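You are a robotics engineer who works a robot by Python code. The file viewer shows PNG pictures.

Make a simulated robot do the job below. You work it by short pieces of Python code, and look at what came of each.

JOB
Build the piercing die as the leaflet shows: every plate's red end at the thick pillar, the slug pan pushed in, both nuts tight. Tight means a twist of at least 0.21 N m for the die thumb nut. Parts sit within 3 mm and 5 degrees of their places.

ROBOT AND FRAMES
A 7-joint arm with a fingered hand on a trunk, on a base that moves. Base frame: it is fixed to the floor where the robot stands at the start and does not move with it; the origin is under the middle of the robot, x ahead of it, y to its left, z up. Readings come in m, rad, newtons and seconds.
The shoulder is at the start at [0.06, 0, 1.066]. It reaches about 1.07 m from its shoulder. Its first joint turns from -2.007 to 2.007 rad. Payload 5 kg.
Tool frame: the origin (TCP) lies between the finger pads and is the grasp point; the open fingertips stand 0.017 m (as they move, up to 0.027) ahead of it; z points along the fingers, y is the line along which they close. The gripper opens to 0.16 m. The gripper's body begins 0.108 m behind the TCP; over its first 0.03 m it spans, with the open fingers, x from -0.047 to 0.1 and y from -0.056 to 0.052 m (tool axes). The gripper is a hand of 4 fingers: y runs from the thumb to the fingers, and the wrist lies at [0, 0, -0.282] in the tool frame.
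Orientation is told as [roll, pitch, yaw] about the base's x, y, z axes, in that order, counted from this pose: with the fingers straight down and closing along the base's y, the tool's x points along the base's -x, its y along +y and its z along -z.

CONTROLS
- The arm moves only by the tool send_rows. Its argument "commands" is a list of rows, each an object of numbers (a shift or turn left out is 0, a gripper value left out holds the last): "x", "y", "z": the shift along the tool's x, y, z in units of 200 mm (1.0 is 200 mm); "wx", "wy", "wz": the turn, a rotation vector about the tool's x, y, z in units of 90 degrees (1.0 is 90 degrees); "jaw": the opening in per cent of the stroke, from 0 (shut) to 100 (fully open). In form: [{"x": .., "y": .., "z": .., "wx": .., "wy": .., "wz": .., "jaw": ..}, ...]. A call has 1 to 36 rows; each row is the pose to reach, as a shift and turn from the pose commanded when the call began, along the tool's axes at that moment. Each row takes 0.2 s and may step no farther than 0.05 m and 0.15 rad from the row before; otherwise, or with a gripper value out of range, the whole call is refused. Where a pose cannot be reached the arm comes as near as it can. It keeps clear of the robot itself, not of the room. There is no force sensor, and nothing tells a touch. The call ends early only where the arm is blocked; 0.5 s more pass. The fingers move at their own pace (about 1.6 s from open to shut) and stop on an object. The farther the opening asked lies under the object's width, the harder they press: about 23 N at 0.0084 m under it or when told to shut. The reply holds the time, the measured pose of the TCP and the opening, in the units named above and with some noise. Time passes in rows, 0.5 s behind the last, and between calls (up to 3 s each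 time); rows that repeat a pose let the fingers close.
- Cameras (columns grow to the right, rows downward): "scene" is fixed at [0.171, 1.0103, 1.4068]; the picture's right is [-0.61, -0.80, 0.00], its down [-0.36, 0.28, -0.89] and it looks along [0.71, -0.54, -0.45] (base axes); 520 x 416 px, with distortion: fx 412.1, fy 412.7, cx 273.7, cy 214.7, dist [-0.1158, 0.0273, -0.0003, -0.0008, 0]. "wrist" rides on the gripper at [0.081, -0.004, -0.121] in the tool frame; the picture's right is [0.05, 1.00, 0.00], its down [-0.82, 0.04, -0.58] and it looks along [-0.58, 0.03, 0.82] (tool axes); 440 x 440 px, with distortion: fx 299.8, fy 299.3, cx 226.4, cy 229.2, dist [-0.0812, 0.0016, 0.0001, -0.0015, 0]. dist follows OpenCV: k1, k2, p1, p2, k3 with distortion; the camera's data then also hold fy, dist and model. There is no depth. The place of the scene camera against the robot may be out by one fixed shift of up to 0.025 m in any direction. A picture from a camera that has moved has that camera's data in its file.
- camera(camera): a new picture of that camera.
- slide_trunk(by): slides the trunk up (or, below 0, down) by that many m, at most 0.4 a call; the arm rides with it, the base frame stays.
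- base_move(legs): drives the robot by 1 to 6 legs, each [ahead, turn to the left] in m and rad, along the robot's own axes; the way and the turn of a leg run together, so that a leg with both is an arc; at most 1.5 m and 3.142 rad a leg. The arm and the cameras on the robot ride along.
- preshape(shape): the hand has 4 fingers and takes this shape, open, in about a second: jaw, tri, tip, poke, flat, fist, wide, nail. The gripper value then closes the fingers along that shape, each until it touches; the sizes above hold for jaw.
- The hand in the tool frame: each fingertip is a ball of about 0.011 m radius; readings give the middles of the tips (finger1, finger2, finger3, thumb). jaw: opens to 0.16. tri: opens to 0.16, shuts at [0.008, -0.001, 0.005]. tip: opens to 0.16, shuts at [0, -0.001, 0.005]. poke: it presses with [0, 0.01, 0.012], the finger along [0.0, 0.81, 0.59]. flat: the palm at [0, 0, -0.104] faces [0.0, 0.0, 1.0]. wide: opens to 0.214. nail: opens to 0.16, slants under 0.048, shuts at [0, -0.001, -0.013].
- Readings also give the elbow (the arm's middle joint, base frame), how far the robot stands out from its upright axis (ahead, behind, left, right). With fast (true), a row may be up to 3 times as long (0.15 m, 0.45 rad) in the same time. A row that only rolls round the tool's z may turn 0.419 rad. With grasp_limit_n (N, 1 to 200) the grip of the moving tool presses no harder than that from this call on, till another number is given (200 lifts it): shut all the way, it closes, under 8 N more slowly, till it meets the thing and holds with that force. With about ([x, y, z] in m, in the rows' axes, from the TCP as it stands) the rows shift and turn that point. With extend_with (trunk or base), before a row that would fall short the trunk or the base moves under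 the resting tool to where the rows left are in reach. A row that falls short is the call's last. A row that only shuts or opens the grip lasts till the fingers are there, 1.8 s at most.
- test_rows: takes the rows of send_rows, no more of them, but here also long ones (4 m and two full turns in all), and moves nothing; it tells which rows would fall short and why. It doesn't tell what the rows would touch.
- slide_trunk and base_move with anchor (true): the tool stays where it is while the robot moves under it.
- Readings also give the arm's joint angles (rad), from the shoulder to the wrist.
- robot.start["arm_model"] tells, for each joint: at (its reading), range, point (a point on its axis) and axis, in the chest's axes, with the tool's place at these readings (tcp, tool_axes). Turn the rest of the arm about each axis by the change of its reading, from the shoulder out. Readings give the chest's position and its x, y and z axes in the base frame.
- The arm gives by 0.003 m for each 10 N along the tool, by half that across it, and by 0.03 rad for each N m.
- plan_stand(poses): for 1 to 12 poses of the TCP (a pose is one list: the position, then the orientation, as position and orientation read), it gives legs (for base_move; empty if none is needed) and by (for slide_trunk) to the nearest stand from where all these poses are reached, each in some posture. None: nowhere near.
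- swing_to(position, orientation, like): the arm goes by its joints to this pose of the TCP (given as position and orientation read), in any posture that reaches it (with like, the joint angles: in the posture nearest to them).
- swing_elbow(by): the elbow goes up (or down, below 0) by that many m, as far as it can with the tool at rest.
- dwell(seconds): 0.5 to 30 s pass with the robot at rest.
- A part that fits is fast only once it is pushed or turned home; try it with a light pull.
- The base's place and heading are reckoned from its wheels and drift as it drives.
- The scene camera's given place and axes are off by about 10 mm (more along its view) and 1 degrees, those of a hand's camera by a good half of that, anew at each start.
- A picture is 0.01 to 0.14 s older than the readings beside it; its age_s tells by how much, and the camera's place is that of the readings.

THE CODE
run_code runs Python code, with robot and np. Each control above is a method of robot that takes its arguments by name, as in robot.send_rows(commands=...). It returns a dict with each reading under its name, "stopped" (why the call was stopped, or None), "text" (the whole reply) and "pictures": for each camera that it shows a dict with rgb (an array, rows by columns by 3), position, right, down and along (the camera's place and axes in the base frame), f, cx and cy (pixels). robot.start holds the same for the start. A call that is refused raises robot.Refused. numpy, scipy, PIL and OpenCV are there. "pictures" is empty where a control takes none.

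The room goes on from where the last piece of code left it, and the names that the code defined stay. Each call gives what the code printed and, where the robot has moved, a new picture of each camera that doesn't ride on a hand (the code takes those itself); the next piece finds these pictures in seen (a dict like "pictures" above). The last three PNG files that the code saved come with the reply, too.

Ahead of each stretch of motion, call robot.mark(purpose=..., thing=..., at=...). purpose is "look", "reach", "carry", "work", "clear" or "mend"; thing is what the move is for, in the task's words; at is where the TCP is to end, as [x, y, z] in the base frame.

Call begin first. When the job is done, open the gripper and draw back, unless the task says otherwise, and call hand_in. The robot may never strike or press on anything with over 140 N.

Request:
begin()

```text
The code runs in /workdir/runs/start0.
t: 0.0
position: [0.5863, -0.0198, 1.0808]
orientation: [0.002, 0.0, 0.001]
finger_gap: 0.1599
shape: jaw
fingertips: [[0.0298, 0.09, 0.0074], [0.0, 0.0898, 0.0066], [-0.0307, 0.0902, 0.0069], [-0.0004, -0.0921, 0.0037]]
joint angles: [0.138, 0.258, 0.122, 1.583, -0.487, 1.55, -2.037]
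elbow: [0.195, -0.0154, 1.4305]
trunk travel left (down, up): [-0.675, 0.315]
robot x, y, heading: [-0.0016, 0.0011, -0.002]
stands out: [0.648, 0.302, 0.345, 0.345]
chest position: [0.0007, -0.0005, 1.0649]
chest axes: [[1.0, 0.0, -0.0001], [0.0, 1.0, 0.0], [0.0001, 0.0, 1.0]]
at 0 s; pictures: scene
```

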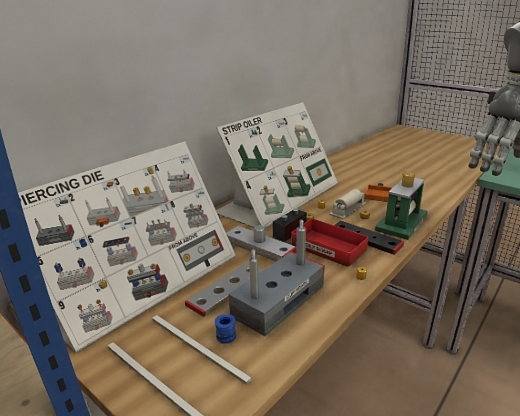

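```python
import numpy as np, cv2, json
from PIL import Image
s=robot.start
for k,v in s.items():
    if k not in('pictures',): print(k, v)
for k,p in s['pictures'].items():
    print(k,{a:b for a,b in p.items() if a!='rgb'})
im=s['pictures']['scene']['rgb']
Image.fromarray(im).resize((1560,1248),Image.LANCZOS).save('a.png')
w=robot.camera(camera='wrist')
print(w['text'])
p=w['pictures']['wrist']
print({a:b for a,b in p.items() if a!='rgb'})
Image.fromarray(p['rgb']).resize((1100,1100),Image.LANCZOS).save('b.png')
```

```text
stopped None
text t: 0.0
position: [0.5863, -0.0198, 1.0808]
orientation: [0.002, 0.0, 0.001]
finger_gap: 0.1599
shape: jaw
fingertips: [[0.0298, 0.09, 0.0074], [0.0, 0.0898, 0.0066], [-0.0307, 0.0902, 0.0069], [-0.0004, -0.0921, 0.0037]]
joint angles: [0.138, 0.258, 0.122, 1.583, -0.487, 1.55, -2.037]
elbow: [0.195, -0.0154, 1.4305]
trunk travel left (down, up): [-0.675, 0.315]
robot x, y, heading: [-0.0016, 0.0011, -0.002]
stands out: [0.648, 0.302, 0.345, 0.345]
chest position: [0.0007, -0.0005, 1.0649]
chest axes: [[1.0, 0.0, -0.0001], [0.0, 1.0, 0.0], [0.0001, 0.0, 1.0]]
t 0.0
position [0.5863, -0.0198, 1.0808]
orientation [0.002, 0.0, 0.001]
finger_gap 0.1599
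shape jaw
fingertips [[0.0298, 0.09, 0.0074], [0.0, 0.0898, 0.0066], [-0.0307, 0.0902, 0.0069], [-0.0004, -0.0921, 0.0037]]
joint angles [0.138, 0.258, 0.122, 1.583, -0.487, 1.55, -2.037]
elbow [0.195, -0.0154, 1.4305]
trunk travel left (down, up) [-0.675, 0.315]
robot x, y, heading [-0.0016, 0.0011, -0.002]
stands out [0.648, 0.302, 0.345, 0.345]
chest position [0.0007, -0.0005, 1.0649]
chest axes [[1.0, 0.0, -0.0001], [0.0, 1.0, 0.0], [0.0001, 0.0, 1.0]]
arm_model {'at': [0.1384, 0.25918, 0.12252, 1.58319, -0.48764, 1.54915, -2.03732], 'range': [[-1.95477, 1.95477], [-0.31416, 2.70526], [-2.56563, 2.56563], [0.03491, 2.56563], [-2.86234, 2.86234], [-2.86234, 2.86234], [-3.00197, 3.00197]], 'point': [[0.0599, 0.0, -0.0999], [0.0599, -0.0001, 0.0001], [0.0894, -0.0042, 0.1123], [0.1963, -0.0142, 0.364], [0.3281, -0.017, 0.3686], [0.5858, -0.0199, 0.2974], [0.5858, -0.0199, 0.2274]], 'axis': [[0.0001, 0.0, -1.0], [0.138, 0.9904, 0.0001], [0.2537, -0.0354, 0.9666], [0.02, 0.9993, 0.0314], [0.9639, -0.0109, -0.2662], [0.3896, 0.7734, -0.5], [0.0002, 0.0001, -1.0]], 'slides': [False, False, False, False, False, False, False], 'tcp': [0.5858, -0.0199, 0.0157], 'tool_axes': [[-1.0, 0.0001, -0.0002], [0.0001, 1.0, 0.0001], [0.0002, 0.0001, -1.0]]}
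scene {'position': array([0.171 , 1.0103, 1.4068]), 'right': array([-0.6064, -0.7952,  0.    ]), 'down': array([-0.3613,  0.2755, -0.8908]), 'along': array([ 0.7084, -0.5402, -0.4543]), 'f': 412.1, 'cx': 273.7, 'cy': 214.7, 'fy': 412.7, 'dist': array([-0.1158,  0.0273, -0.0003, -0.0008,  0.    ]), 'model': 'radial', 'age_s': 0.04}
wrist {'position': array([ 0.5033, -0.023 ,  1.2016]), 'right': array([-0.0526,  0.9986, -0.    ]), 'down': array([0.8159, 0.043 , 0.5766]), 'along': array([ 0.5757,  0.0303, -0.8171]), 'f': 299.8, 'cx': 226.4, 'cy': 229.2, 'fy': 299.3, 'dist': array([-0.0812,  0.0016,  0.0001, -0.0015,  0.    ]), 'model': 'radial', 'age_s': 0.029}
taken
{'position': array([ 0.5033, -0.023 ,  1.2016]), 'right': array([-0.0526,  0.9986, -0.    ]), 'down': array([0.8159, 0.043 , 0.5766]), 'along': array([ 0.5757,  0.0303, -0.8171]), 'f': 299.8, 'cx': 226.4, 'cy': 229.2, 'fy': 299.3, 'dist': array([-0.0812,  0.0016,  0.0001, -0.0015,  0.    ]), 'model': 'radial', 'age_s': 0.029}
at 0 s; pictures: a.png, b.png
```

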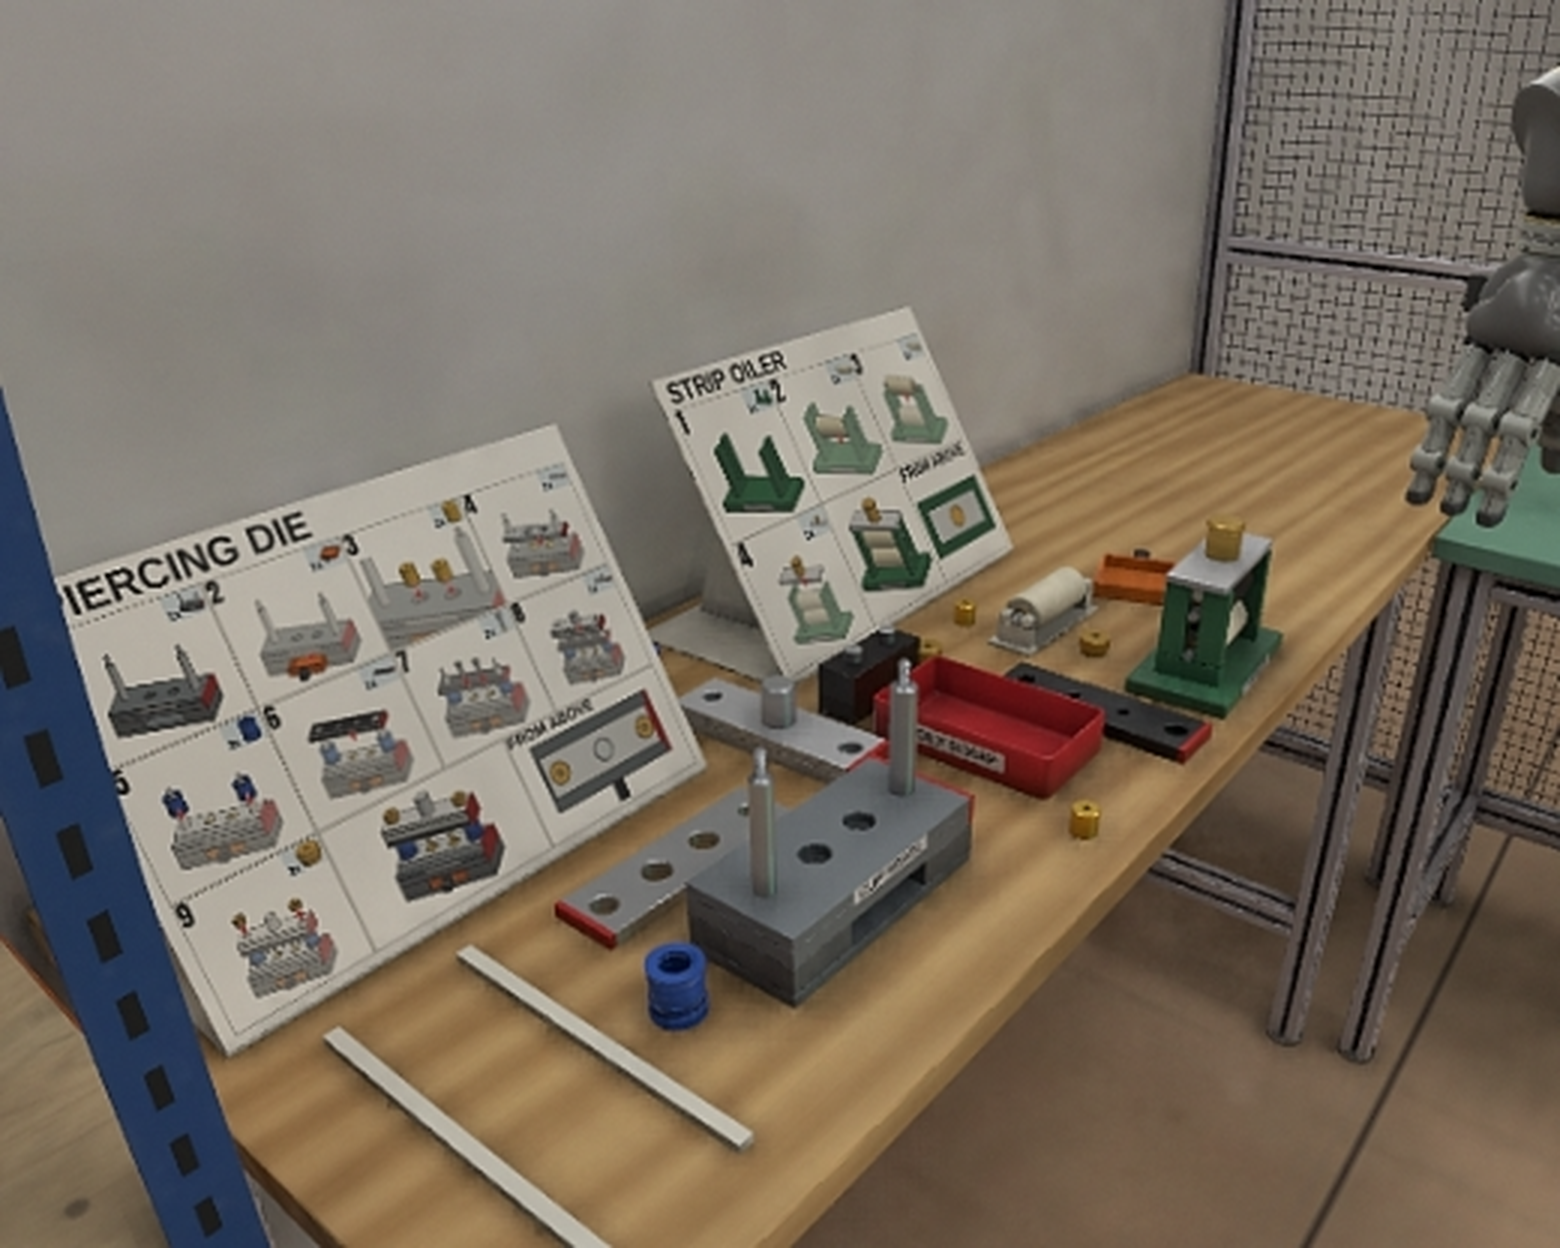

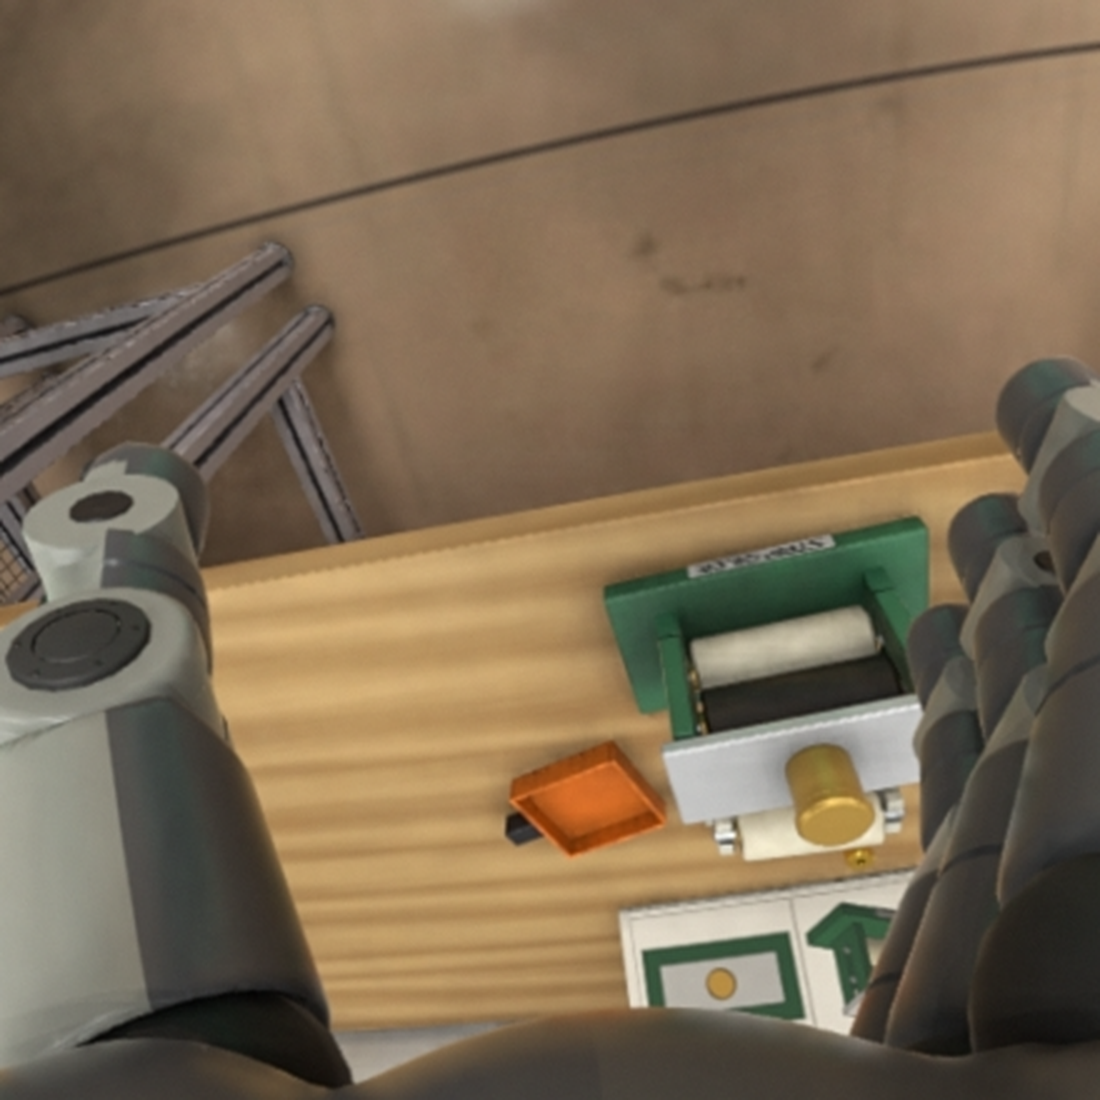

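```python
from scipy.spatial.transform import Rotation as Rot
def grab(cam,n=6):
    ps=[robot.camera(camera=cam)['pictures'][cam] for _ in range(n)]
    p=dict(ps[-1]); p['rgb']=np.mean([q['rgb'].astype(float) for q in ps],0)
    for k in('position','right','down','along'): p[k]=np.mean([q[k] for q in ps],0)
    return p
def crop(p,x0,y0,x1,y1,s,fn,grid=0,sharp=0.0,gain=1.0):
    im=np.clip(p['rgb']*gain,0,255).astype(np.float32)
    M=np.array([[s,0,-x0*s],[0,s,-y0*s]],float)
    out=cv2.warpAffine(im,M,(int((x1-x0)*s),int((y1-y0)*s)),flags=cv2.INTER_CUBIC)
    if sharp: out=out+sharp*(out-cv2.GaussianBlur(out,(0,0),s*0.9))
    out=np.clip(out,0,255).astype(np.uint8).copy()
    if grid:
        for x in range(int(np.ceil(x0/grid))*grid,int(x1),grid):
            cv2.line(out,(int((x-x0)*s),0),(int((x-x0)*s),12),(0,255,255),1); cv2.putText(out,str(x),(int((x-x0)*s)+2,24),0,0.45,(0,255,255),1)
        for y in range(int(np.ceil(y0/grid))*grid,int(y1),grid):
            cv2.line(out,(0,int((y-y0)*s)),(12,int((y-y0)*s)),(0,255,255),1); cv2.putText(out,str(y),(14,int((y-y0)*s)+5),0,0.45,(0,255,255),1)
    if fn: Image.fromarray(out).save(fn)
    return out
S0=grab('scene',12)
crop(S0,10,135,245,355,6,'a.png',sharp=0.8)
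crop(S0,175,195,415,350,6,'b.png',grid=20,sharp=0.6)
crop(S0,290,160,440,290,9,'c.png',grid=20,sharp=0.6)
W0=grab('wrist',6)
print(robot.camera(camera='scene').keys())
```

```text
dict_keys(['stopped', 'text', 'taken', 'pictures'])
at 0 s; pictures: a.png, b.png, c.png
```

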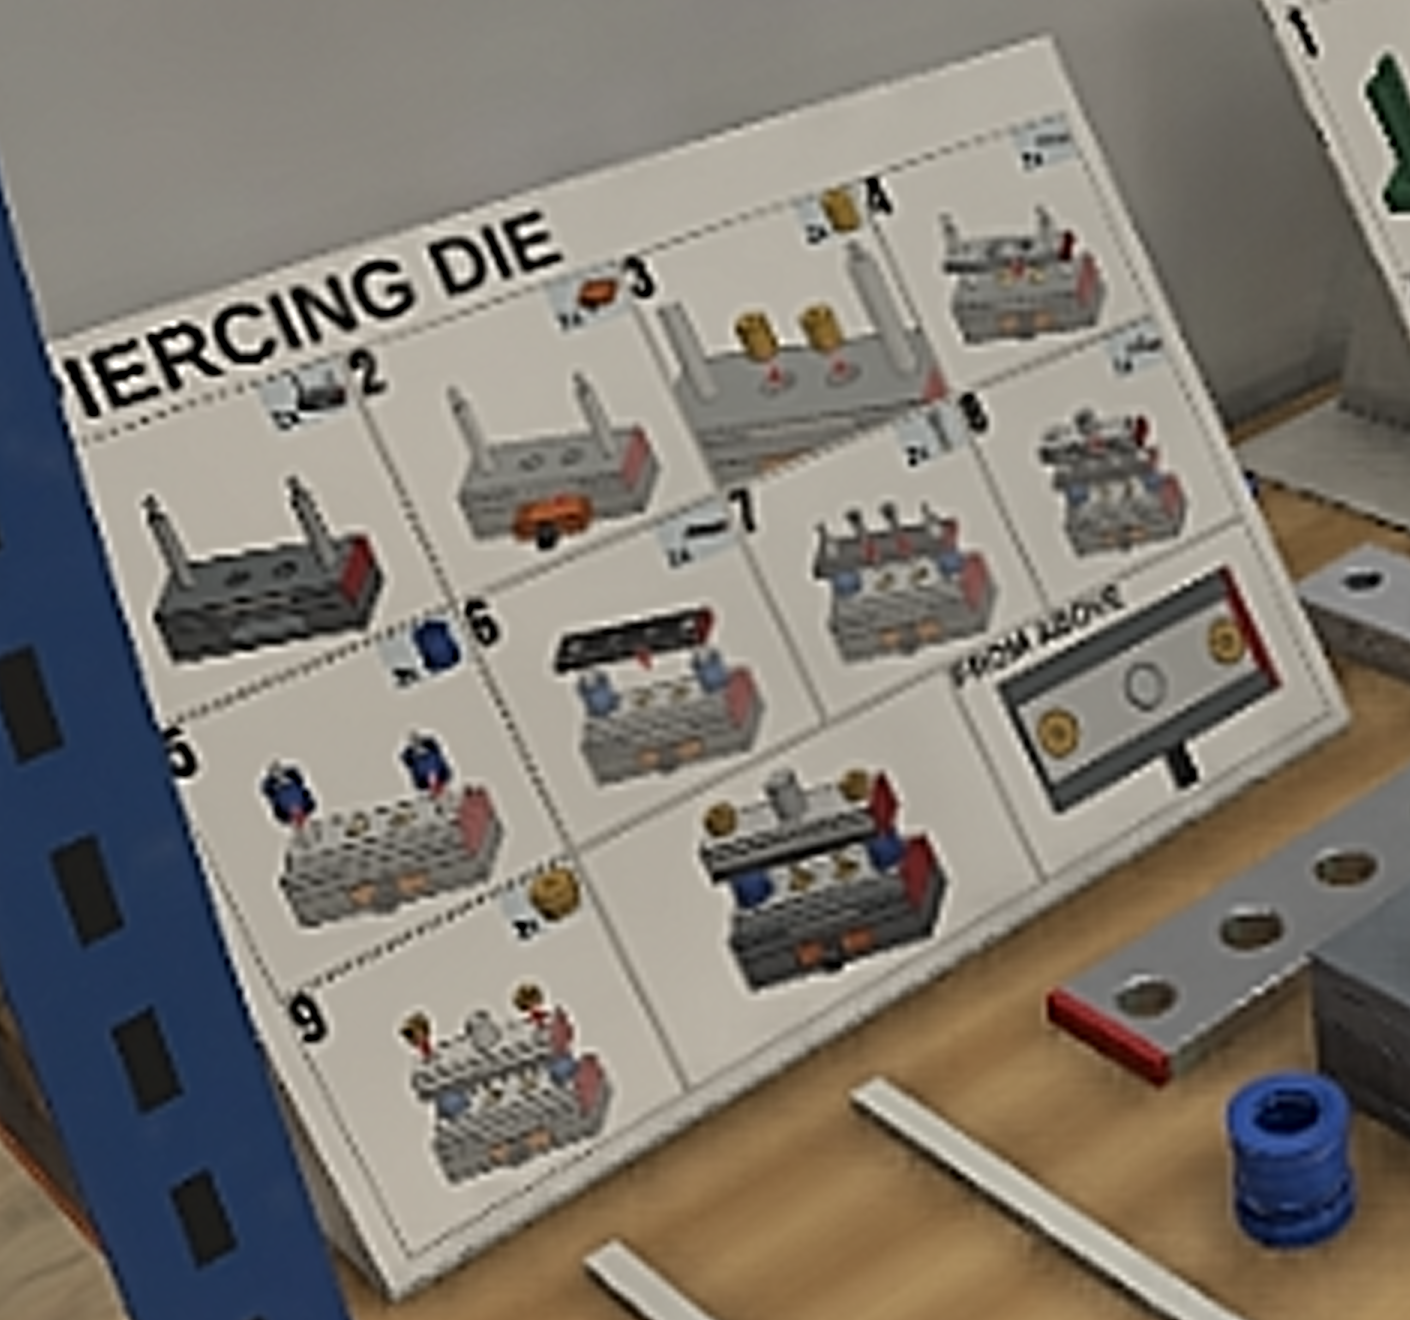

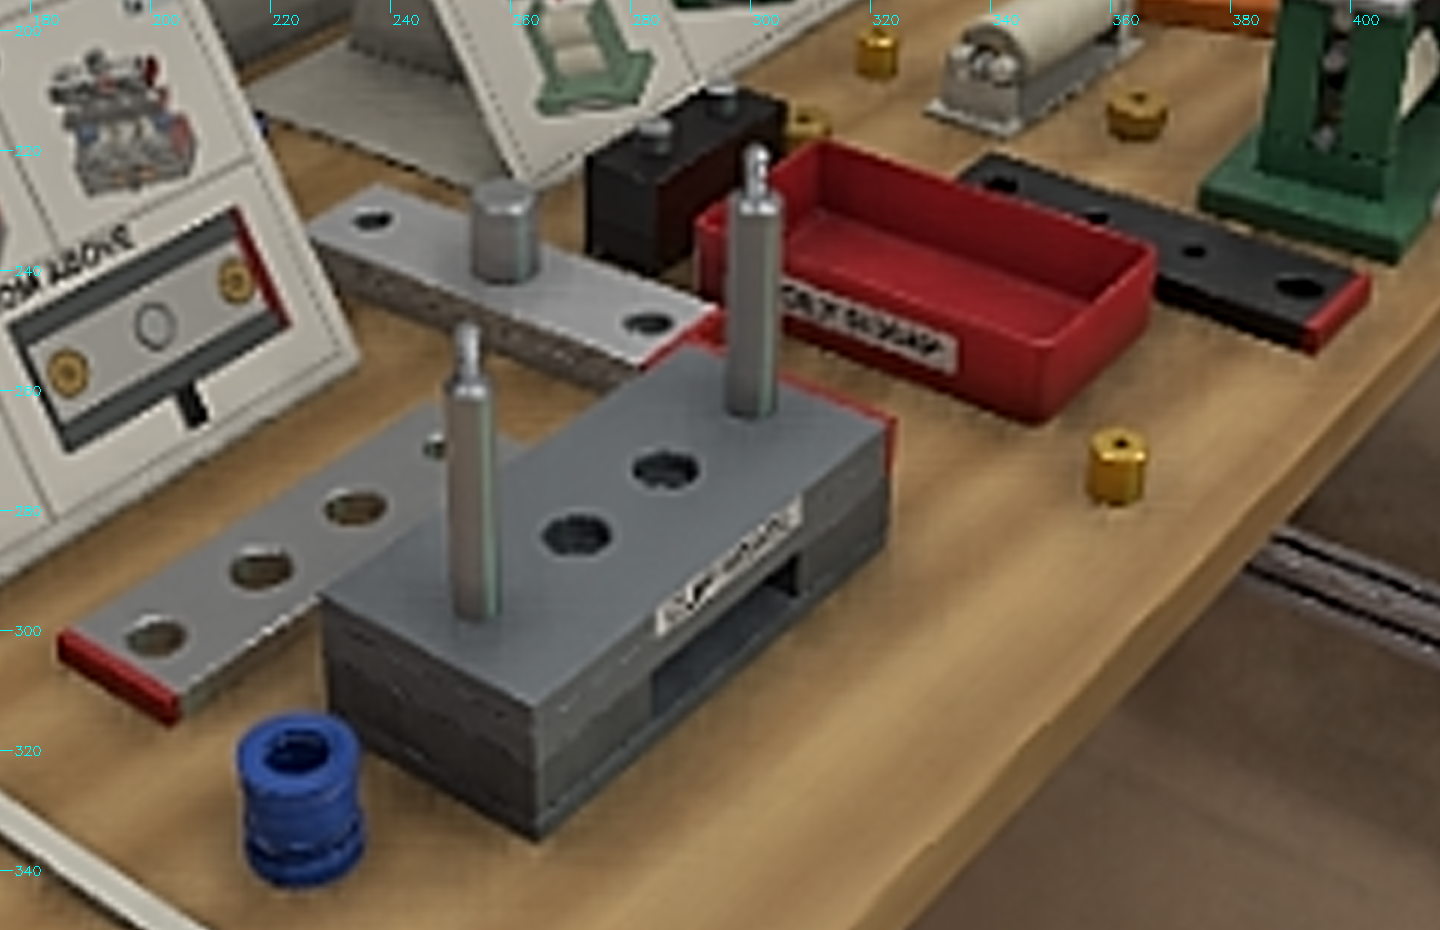

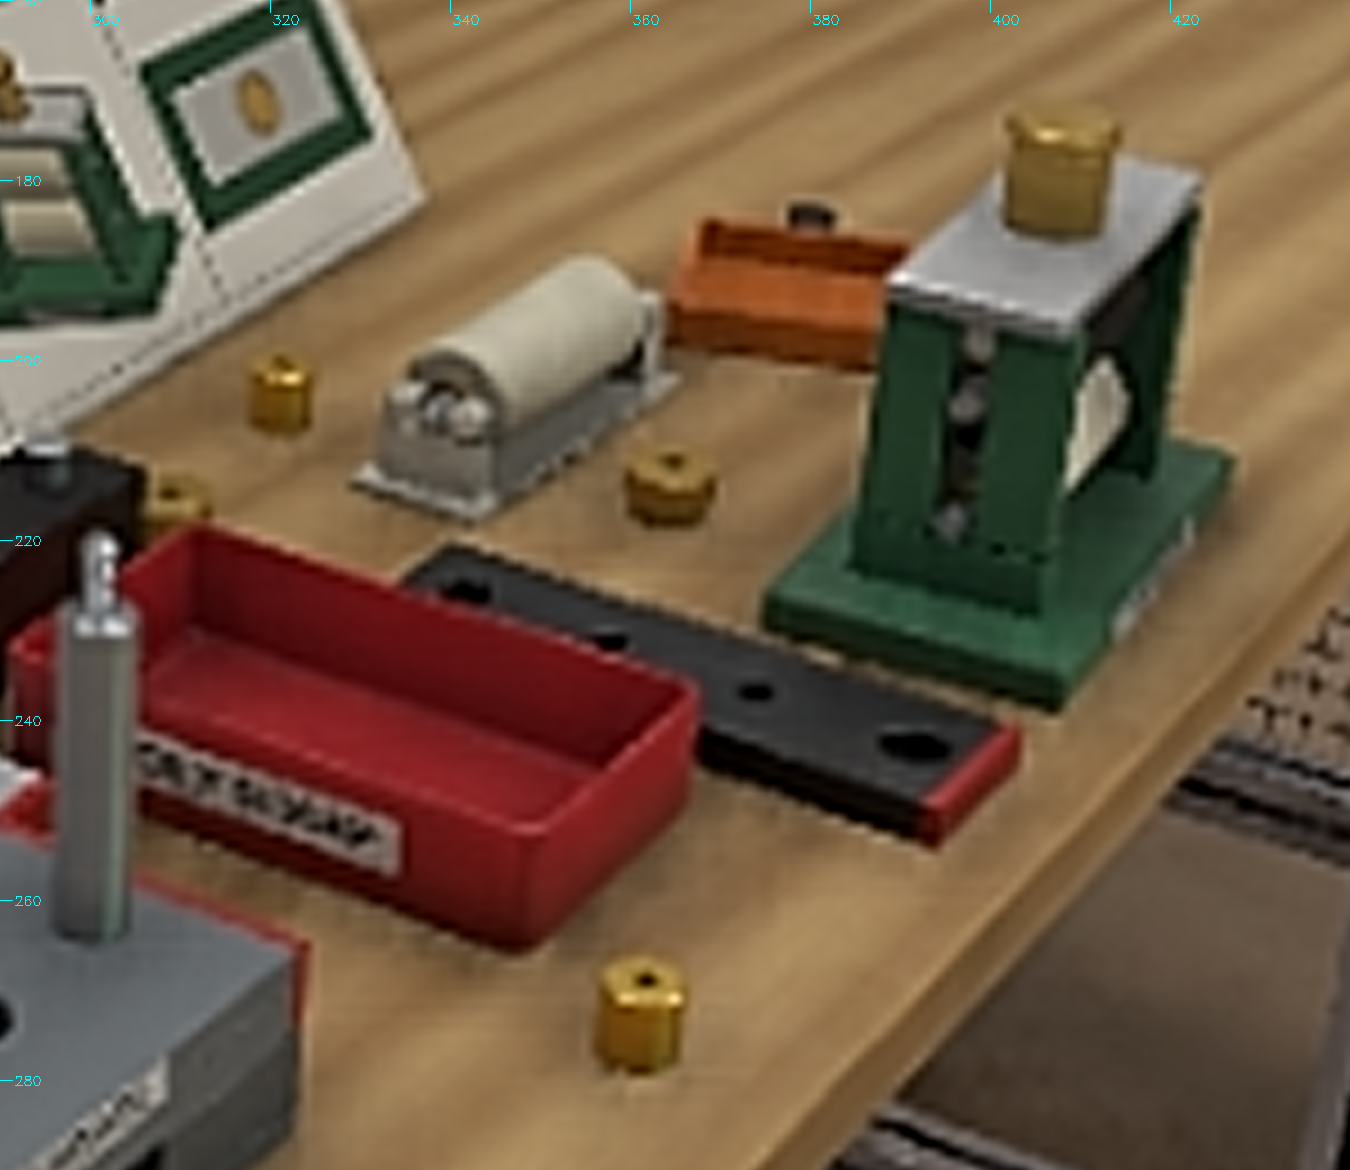

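```python
def Kof(p): return np.array([[p['f'],0,p['cx']],[0,p['fy'],p['cy']],[0,0,1.]])
def Rof(p):
    R=np.array([p['right'],p['down'],p['along']],float); u,_,vt=np.linalg.svd(R); return u@vt
def ray(p,u,v):
    n=cv2.undistortPointsIter(np.array([[[u,v]]],float),Kof(p),np.array(p['dist'],float),None,None,(3,50,1e-10))[0,0]
    d=Rof(p).T@np.array([n[0],n[1],1]); return d/np.linalg.norm(d)
def onz(p,u,v,z):
    d=ray(p,u,v); o=np.array(p['position']); return o+d*(z-o[2])/d[2]
def proj(p,X):
    X=np.atleast_2d(np.array(X,float)); c=(X-p['position'])@Rof(p).T
    x=c[:,0]/c[:,2]; y=c[:,1]/c[:,2]; k1,k2,p1,p2,k3=p['dist']; r2=x*x+y*y; f=1+k1*r2+k2*r2*r2
    xd=x*f+2*p1*x*y+p2*(r2+2*x*x); yd=y*f+p1*(r2+2*y*y)+2*p2*x*y
    return np.stack([p['f']*xd+p['cx'],p['fy']*yd+p['cy']],1)
def tri(obs):
    A=np.zeros((3,3));b=np.zeros(3)
    for p,u,v in obs:
        d=ray(p,u,v);M=np.eye(3)-np.outer(d,d);A+=M;b+=M@p['position']
    X=np.linalg.solve(A,b)
    return X,[np.round(proj(p,X)[0]-[u,v],1).tolist() for p,u,v in obs]
np.set_printoptions(precision=4,suppress=True,linewidth=160)
crop(W0,190,190,390,380,6,'a.png',grid=20,sharp=0.5)
```

```text
at 0 s; pictures: a.png
```

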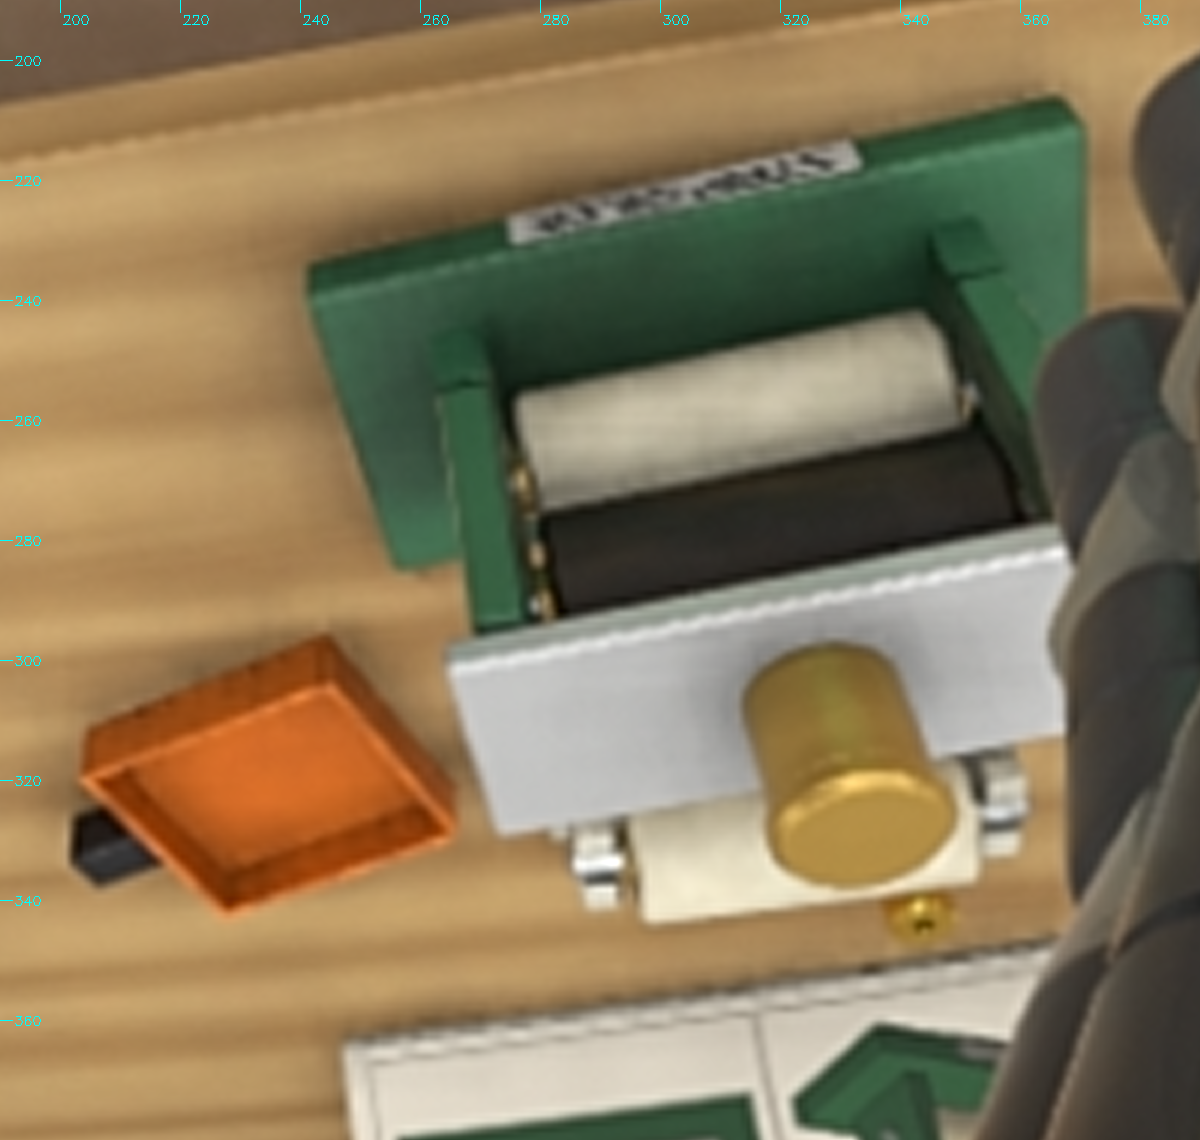

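```python
def c9(x,y): return (290+x/9,160+y/9)
def w6(x,y): return (190+x/6,190+y/6)
def b6(x,y): return (175+x/6,195+y/6)
pairs={'oiler base front-left bottom':(c9(1060,710),w6(1063,97)),
'oiler base front-left top':(c9(1060,680),w6(1084,124)),
'oiler base front-right top':(c9(1236,458),w6(308,296)),
'cap front right':(c9(1202,174),w6(450,668)),
'cup top':(c9(1063,122),w6(862,829)),
'button top':(c9(281,365),w6(922,920)),
'pan far corner':(c9(703,220),w6(228,912)),
'pan near corner':(c9(668,312),w6(455,830)),
'leaflet corner':(c9(425,200),w6(345,1045))}
for k,(a,b) in pairs.items():
    X,e=tri([(S0,*a),(W0,*b)]);print(k,X,e)
```

```text
oiler base front-left bottom [0.6908 0.1729 0.8669] [[-0.3, -0.3], [-0.1, -0.9]]
oiler base front-left top [0.6917 0.174  0.8768] [[-0.3, -0.3], [-0.1, -0.8]]
oiler base front-right top [0.7437 0.0096 0.8792] [[-0.4, -0.5], [-0.1, -1.4]]
cap front right [0.7574 0.0334 0.9777] [[0.1, 0.1], [0.0, 0.4]]
cup top [0.7632 0.1048 1.0089] [[0.2, 0.4], [0.1, 1.3]]
button top [0.9739 0.2186 0.8836] [[0.0, 0.1], [0.0, 0.1]]
pan far corner [0.9757 0.0049 0.8824] [[-0.1, -0.2], [0.0, -0.5]]
pan near corner [0.9365 0.0686 0.878 ] [[-0.2, -0.6], [-0.0, -1.2]]
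leaflet corner [1.0724 0.0503 0.869 ] [[-0.0, -0.1], [0.0, -0.2]]
at 0 s; pictures: none, as the robot has not moved
```

```python
ZT=0.866
def ortho(p,z,x0,x1,y0,y1,res,fn,grid=0.05,gain=1.0):
    # up = +x, left = +y
    H=int((x1-x0)/res);W=int((y1-y0)/res)
    xs=x1-np.arange(H)*res; ys=y1-np.arange(W)*res
    X=np.stack([np.repeat(xs,W),np.tile(ys,H),np.full(H*W,z)],1)
    uv=proj(p,X).reshape(H,W,2).astype(np.float32)
    c=((X-p['position'])@Rof(p).T); bad=((c[:,2]<0.01)|(np.hypot(c[:,0],c[:,1])>1.35*c[:,2])).reshape(H,W); uv[bad]=-10
    out=np.clip(cv2.remap((p['rgb']*gain).astype(np.float32),uv[...,0],uv[...,1],cv2.INTER_CUBIC),0,255).astype(np.uint8).copy()
    if grid:
        ov=out.copy()
        for x in np.arange(np.ceil(x0/grid)*grid,x1,grid):
            r=int(round((x1-x)/res));cv2.line(ov,(0,r),(W,r),(0,255,255),1);cv2.putText(out,'%.3f'%x,(2,r-2),0,0.45,(255,255,0),1);cv2.putText(ov,'%.3f'%x,(2,r-2),0,0.45,(255,255,0),1)
        for y in np.arange(np.ceil(y0/grid)*grid,y1,grid):
            cc=int(round((y1-y)/res));cv2.line(ov,(cc,0),(cc,H),(0,255,255),1);cv2.putText(out,'%.3f'%y,(cc+2,12),0,0.45,(255,255,0),1);cv2.putText(ov,'%.3f'%y,(cc+2,12),0,0.45,(255,255,0),1)
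        out=cv2.addWeighted(out,0.7,ov,0.3,0)
    if fn: Image.fromarray(out).save(fn)
    return out
ortho(S0,ZT,0.5,1.3,-0.1,1.0,0.00075,'a.png')
for k,(u,v) in {'shoe FL':b6(538,842),'shoe FR':b6(888,545),'shoe BL':b6(328,703),'spring':b6(305,853),'button1':b6(1117,490),'button2':b6(877,68),'nut1':b6(1137,127),'nut2':b6(803,140),'strip red a':b6(60,660),'strip red b':b6(175,727),'black red a':b6(1312,353),'black red b':b6(1370,300),'holder':b6(652,272),'holder2':b6(588,255)}.items():
    print(k,onz(S0,u,v,ZT))
def height(p,base,top,z):
    B=onz(p,*base,z); d=ray(p,*top); o=p['position']; t=np.dot(B[:2]-o[:2],d[:2])/np.dot(d[:2],d[:2]); return (o+t*d)[2]-z,B
print('shoe',height(S0,b6(538,842),b6(535,705),ZT))
h=height(S0,b6(538,842),b6(535,705),ZT)[0]
print('pillarL',height(S0,b6(478,612),b6(468,325),ZT+h),height(S0,b6(478,612),b6(469,388),ZT+h))
print('pillarR',height(S0,b6(751,408),b6(757,148),ZT+h))
print('holes',onz(S0,*b6(577,536),ZT+h),onz(S0,*b6(665,470),ZT+h))
print('spring',height(S0,b6(305,853),b6(298,752),ZT))
print('button',height(S0,b6(1117,490),b6(1119,443),ZT))
print('holder',height(S0,b6(588,255),b6(588,158),ZT))
```

```text
shoe FL [0.6347 0.6777 0.866 ]
shoe FR [0.6799 0.4878 0.866 ]
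shoe BL [0.7291 0.6946 0.866 ]
spring [0.6738 0.7375 0.866 ]
button1 [0.6518 0.3966 0.866 ]
button2 [0.9715 0.22   0.866 ]
nut1 [0.8479 0.1646 0.866 ]
nut2 [0.9356 0.3017 0.866 ]
strip red a [0.8023 0.756  0.866 ]
strip red b [0.7489 0.7411 0.866 ]
black red a [0.667  0.2609 0.866 ]
black red b [0.6782 0.2072 0.866 ]
holder [0.8832 0.4349 0.866 ]
holder2 [0.9114 0.448  0.866 ]
shoe (np.float64(0.054657222344636325), array([0.6347, 0.6777, 0.866 ]))
pillarL (np.float64(0.10522856816175041), array([0.6811, 0.6661, 0.9207])) (np.float64(0.08337353051259067), array([0.6811, 0.6661, 0.9207]))
pillarR (np.float64(0.10338054228823701), array([0.7164, 0.5239, 0.9207]))
holes [0.6939 0.6177 0.9207] [0.7055 0.5717 0.9207]
spring (np.float64(0.04059329658965738), array([0.6738, 0.7375, 0.866 ]))
button (np.float64(0.02099193593509252), array([0.6518, 0.3966, 0.866 ]))
holder (np.float64(0.04764145168843592), array([0.9114, 0.448 , 0.866 ]))
at 0 s; pictures: a.png
```

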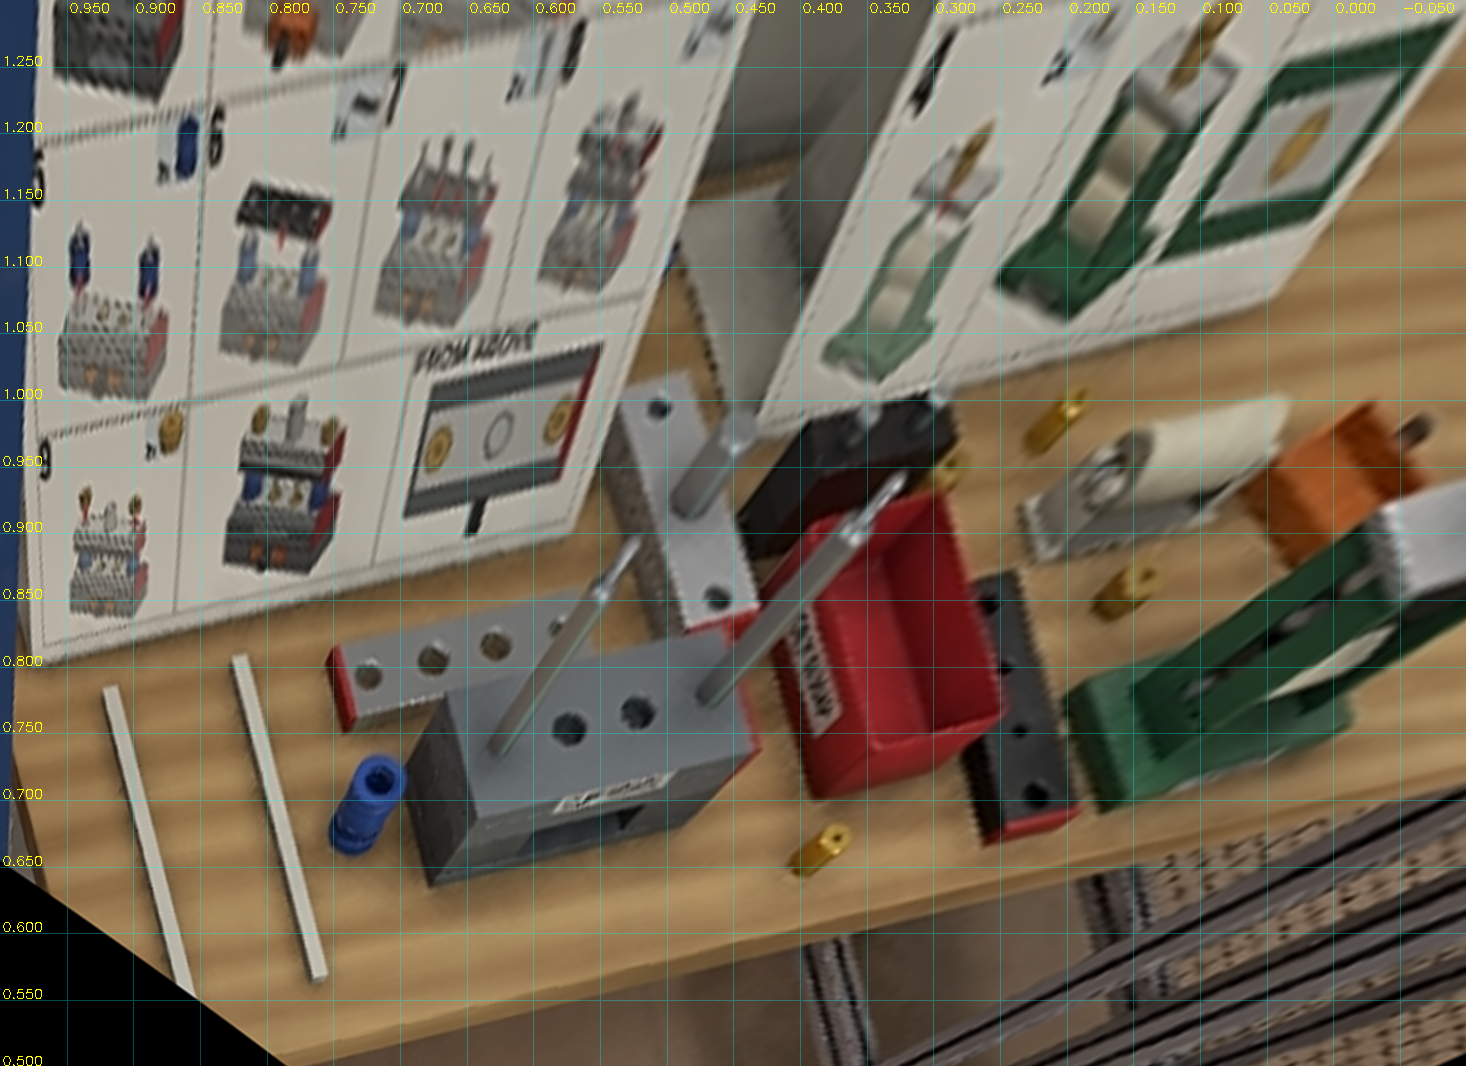

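```python
from scipy.optimize import least_squares
AM=robot.start['arm_model']
Q0=np.array(AM['at']);PT=np.array(AM['point']);AX=np.array(AM['axis']);AX/=np.linalg.norm(AX,axis=1)[:,None];RNG=np.array(AM['range'])
def fk(q):
    R=np.eye(3);t=np.zeros(3);pts=[]
    for i in range(7):
        pts.append(R@PT[i]+t)
        Ri=Rot.from_rotvec(AX[i]*(q[i]-Q0[i])).as_matrix();ti=PT[i]-Ri@PT[i]
        t=R@ti+t;R=R@Ri
    return R@np.array(AM['tcp'])+t,R@np.array(AM['tool_axes']).T,pts
RD=np.diag([-1.,1,-1])
def Rori(o): return Rot.from_euler('xyz',o).as_matrix()@RD
def oriR(R): return Rot.from_matrix(R@RD.T).as_euler('xyz')
def ik(P,R,q0,w=0.02):
    def f(q):
        p,r,_=fk(q);return np.r_[(p-P)*10,Rot.from_matrix(r@R.T).as_rotvec()*3,w*(q[2]-q0[2])*10]
    s=least_squares(f,np.clip(q0,RNG[:,0]+1e-3,RNG[:,1]-1e-3),bounds=(RNG[:,0],RNG[:,1]))
    return s.x,np.linalg.norm(s.fun[:6])
for r in (0.4,0.5,0.6,0.7,0.76):
  for q0 in (Q0,np.array([0.1,0.3,0.1,1.5,0.5,-1.55,-1.0])):
    q,e=ik(np.array([0.06+r,0,-0.25]),RD,q0);print(r,q,round(e,3))
print('legs',onz(S0,1287/3,1040/3,0),onz(S0,1355/3,1055/3,0),onz(S0,1480/3,900/3,0))
print(onz(W0,320/2.5,315/2.5,0),onz(W0,275/2.5,255/2.5,0))
print('edge',[onz(S0,u,v,ZT) for u,v in (b6(1440,305),b6(865,925),(1447/3,515/3),(240/3,1150/3))])
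print('blue',onz(S0,*b6(262,125),ZT+0.02),onz(S0,*b6(262,125),ZT+0.0),onz(S0,*b6(262,125),ZT+0.04))
# leaflet corners
for nm,(u,v) in {'BL':(10+395/6,135+1302/6),'BR':(10+1350/6,135+722/6),'oil BL':b6(530,195)}.items(): print(nm,onz(S0,u,v,ZT))
```

```text
0.4 [ 0.1118  0.3456  0.1225  2.2689 -0.2397  0.6158 -1.6544] 0.0
0.4 [ 0.0913  0.3449  0.1     2.2689 -0.2244  0.6152 -1.6679] 0.0
0.5 [ 0.1023  0.522   0.1225  1.9569 -0.3005  0.777  -1.6914] 0.0
0.5 [ 0.0835  0.5209  0.1     1.9569 -0.2821  0.7761 -1.7061] 0.0
0.6 [ 0.0882  0.7158  0.1225  1.597  -0.3677  0.9753 -1.753 ] 0.0
0.6 [ 0.072   0.7146  0.1     1.597  -0.3474  0.9741 -1.7668] 0.0
0.7 [ 0.066   0.9583  0.1225  1.1319 -0.4595  1.2443 -1.854 ] 0.0
0.7 [ 0.0539  0.9572  0.1     1.1319 -0.4379  1.243  -1.8648] 0.0
0.76 [ 0.0416  1.1836  0.1225  0.6905 -0.5594  1.512  -1.9717] 0.0
0.76 [ 0.0339  1.1828  0.1     0.6906 -0.5372  1.5111 -1.9786] 0.0
legs [ 0.8368 -0.4162  0.    ] [ 0.7489 -0.4717  0.    ] [ 0.8121 -0.9977  0.    ]
[ 0.8649 -0.398   0.    ] [ 0.7734 -0.4574  0.    ]
edge [array([0.6569, 0.1866, 0.866 ]), array([0.5473, 0.6216, 0.866 ]), array([ 0.8198, -0.4767,  0.866 ]), array([0.7226, 0.9896, 0.866 ])]
blue [1.07   0.5166 0.886 ] [1.1045 0.4976 0.866 ] [1.0355 0.5355 0.906 ]
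BL [0.7992 0.9762 0.866 ]
BR [0.8989 0.5733 0.866 ]
oil BL [0.9704 0.4362 0.866 ]
at 0 s; pictures: none, as the robot has not moved
```

```python
ps=[robot.camera(camera='wrist')['pictures']['wrist'] for _ in range(5)]
print(np.array([np.r_[p['position'],p['along'],p['right']] for p in ps]))
def drive(legs,x=0,y=0,h=0):
    for s,t in legs:
        c=s if abs(t)<1e-6 else 2*s/t*np.sin(t/2)
        x+=c*np.cos(h+t/2);y+=c*np.sin(h+t/2);h+=t
    return np.array([x,y,h])
f=lambda v:drive([[0.07,v[0]],[v[1],0],[0.08,0.243-v[0]]])[:2]-[0.245,0.257]
v=least_squares(f,[0.9,0.2]).x
legs=[[0.07,float(v[0])],[float(v[1]),0.0],[0.08,float(0.243-v[0])]];print(legs,drive(legs))
robot.mark(purpose='reach',thing='slug pan',at=[0.96,-0.02,0.885])
r=robot.slide_trunk(by=0.10);print(r['text'])
r=robot.base_move(legs=legs);print(r['text'])
W1=grab('wrist',6);S1=grab('scene',8)
crop(W1,0,0,440,440,3,'a.png',grid=20,sharp=0.4)
```

```text
[[ 0.5033 -0.023   1.2016  0.5757  0.0303 -0.8171 -0.0526  0.9986 -0.    ]
 [ 0.5033 -0.023   1.2016  0.5757  0.0303 -0.8171 -0.0526  0.9986 -0.    ]
 [ 0.5033 -0.023   1.2016  0.5757  0.0303 -0.8171 -0.0526  0.9986 -0.    ]
 [ 0.5033 -0.023   1.2016  0.5757  0.0303 -0.8171 -0.0526  0.9986 -0.    ]
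 [ 0.5033 -0.023   1.2016  0.5757  0.0303 -0.8171 -0.0526  0.9986 -0.    ]]
[[0.07, 0.9782431528741267], [0.2176715521635125, 0.0], [0.08, -0.7352431528741267]] [0.245 0.257 0.243]
t: 1.8
position: [0.5849, -0.0205, 1.1813]
orientation: [0.002, 0.0, 0.001]
finger_gap: 0.1599
shape: jaw
fingertips: [[0.0298, 0.09, 0.0074], [0.0, 0.0898, 0.0066], [-0.0305, 0.09, 0.0055], [-0.0004, -0.0921, 0.0037]]
joint angles: [0.141, 0.258, 0.126, 1.581, -0.49, 1.553, -2.039]
elbow: [0.1969, -0.0125, 1.5249]
trunk travel left (down, up): [-0.775, 0.215]
robot x, y, heading: [-0.0016, 0.0011, -0.002]
stands out: [0.648, 0.302, 0.345, 0.345]
chest position: [-0.0, 0.0002, 1.1637]
chest axes: [[1.0, 0.0, -0.0001], [0.0, 1.0, -0.0001], [0.0001, 0.0001, 1.0]]
t: 8.0
position: [0.8112, 0.3768, 1.1815]
orientation: [-0.002, 0.001, 0.249]
finger_gap: 0.1599
shape: jaw
fingertips: [[0.0297, 0.0907, 0.0059], [0.0006, 0.09, 0.0062], [-0.0305, 0.09, 0.0055], [-0.0004, -0.0921, 0.0037]]
joint angles: [0.141, 0.257, 0.126, 1.581, -0.489, 1.555, -2.039]
elbow: [0.4306, 0.2896, 1.5286]
trunk travel left (down, up): [-0.774, 0.216]
robot x, y, heading: [0.2391, 0.2499, 0.243]
stands out: [0.647, 0.302, 0.345, 0.345]
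chest position: [0.2388, 0.2537, 1.1638]
chest axes: [[0.9691, 0.2468, 0.0001], [-0.2468, 0.9691, -0.0003], [-0.0002, 0.0003, 1.0]]
at 8 s; pictures: scene, a.png
```

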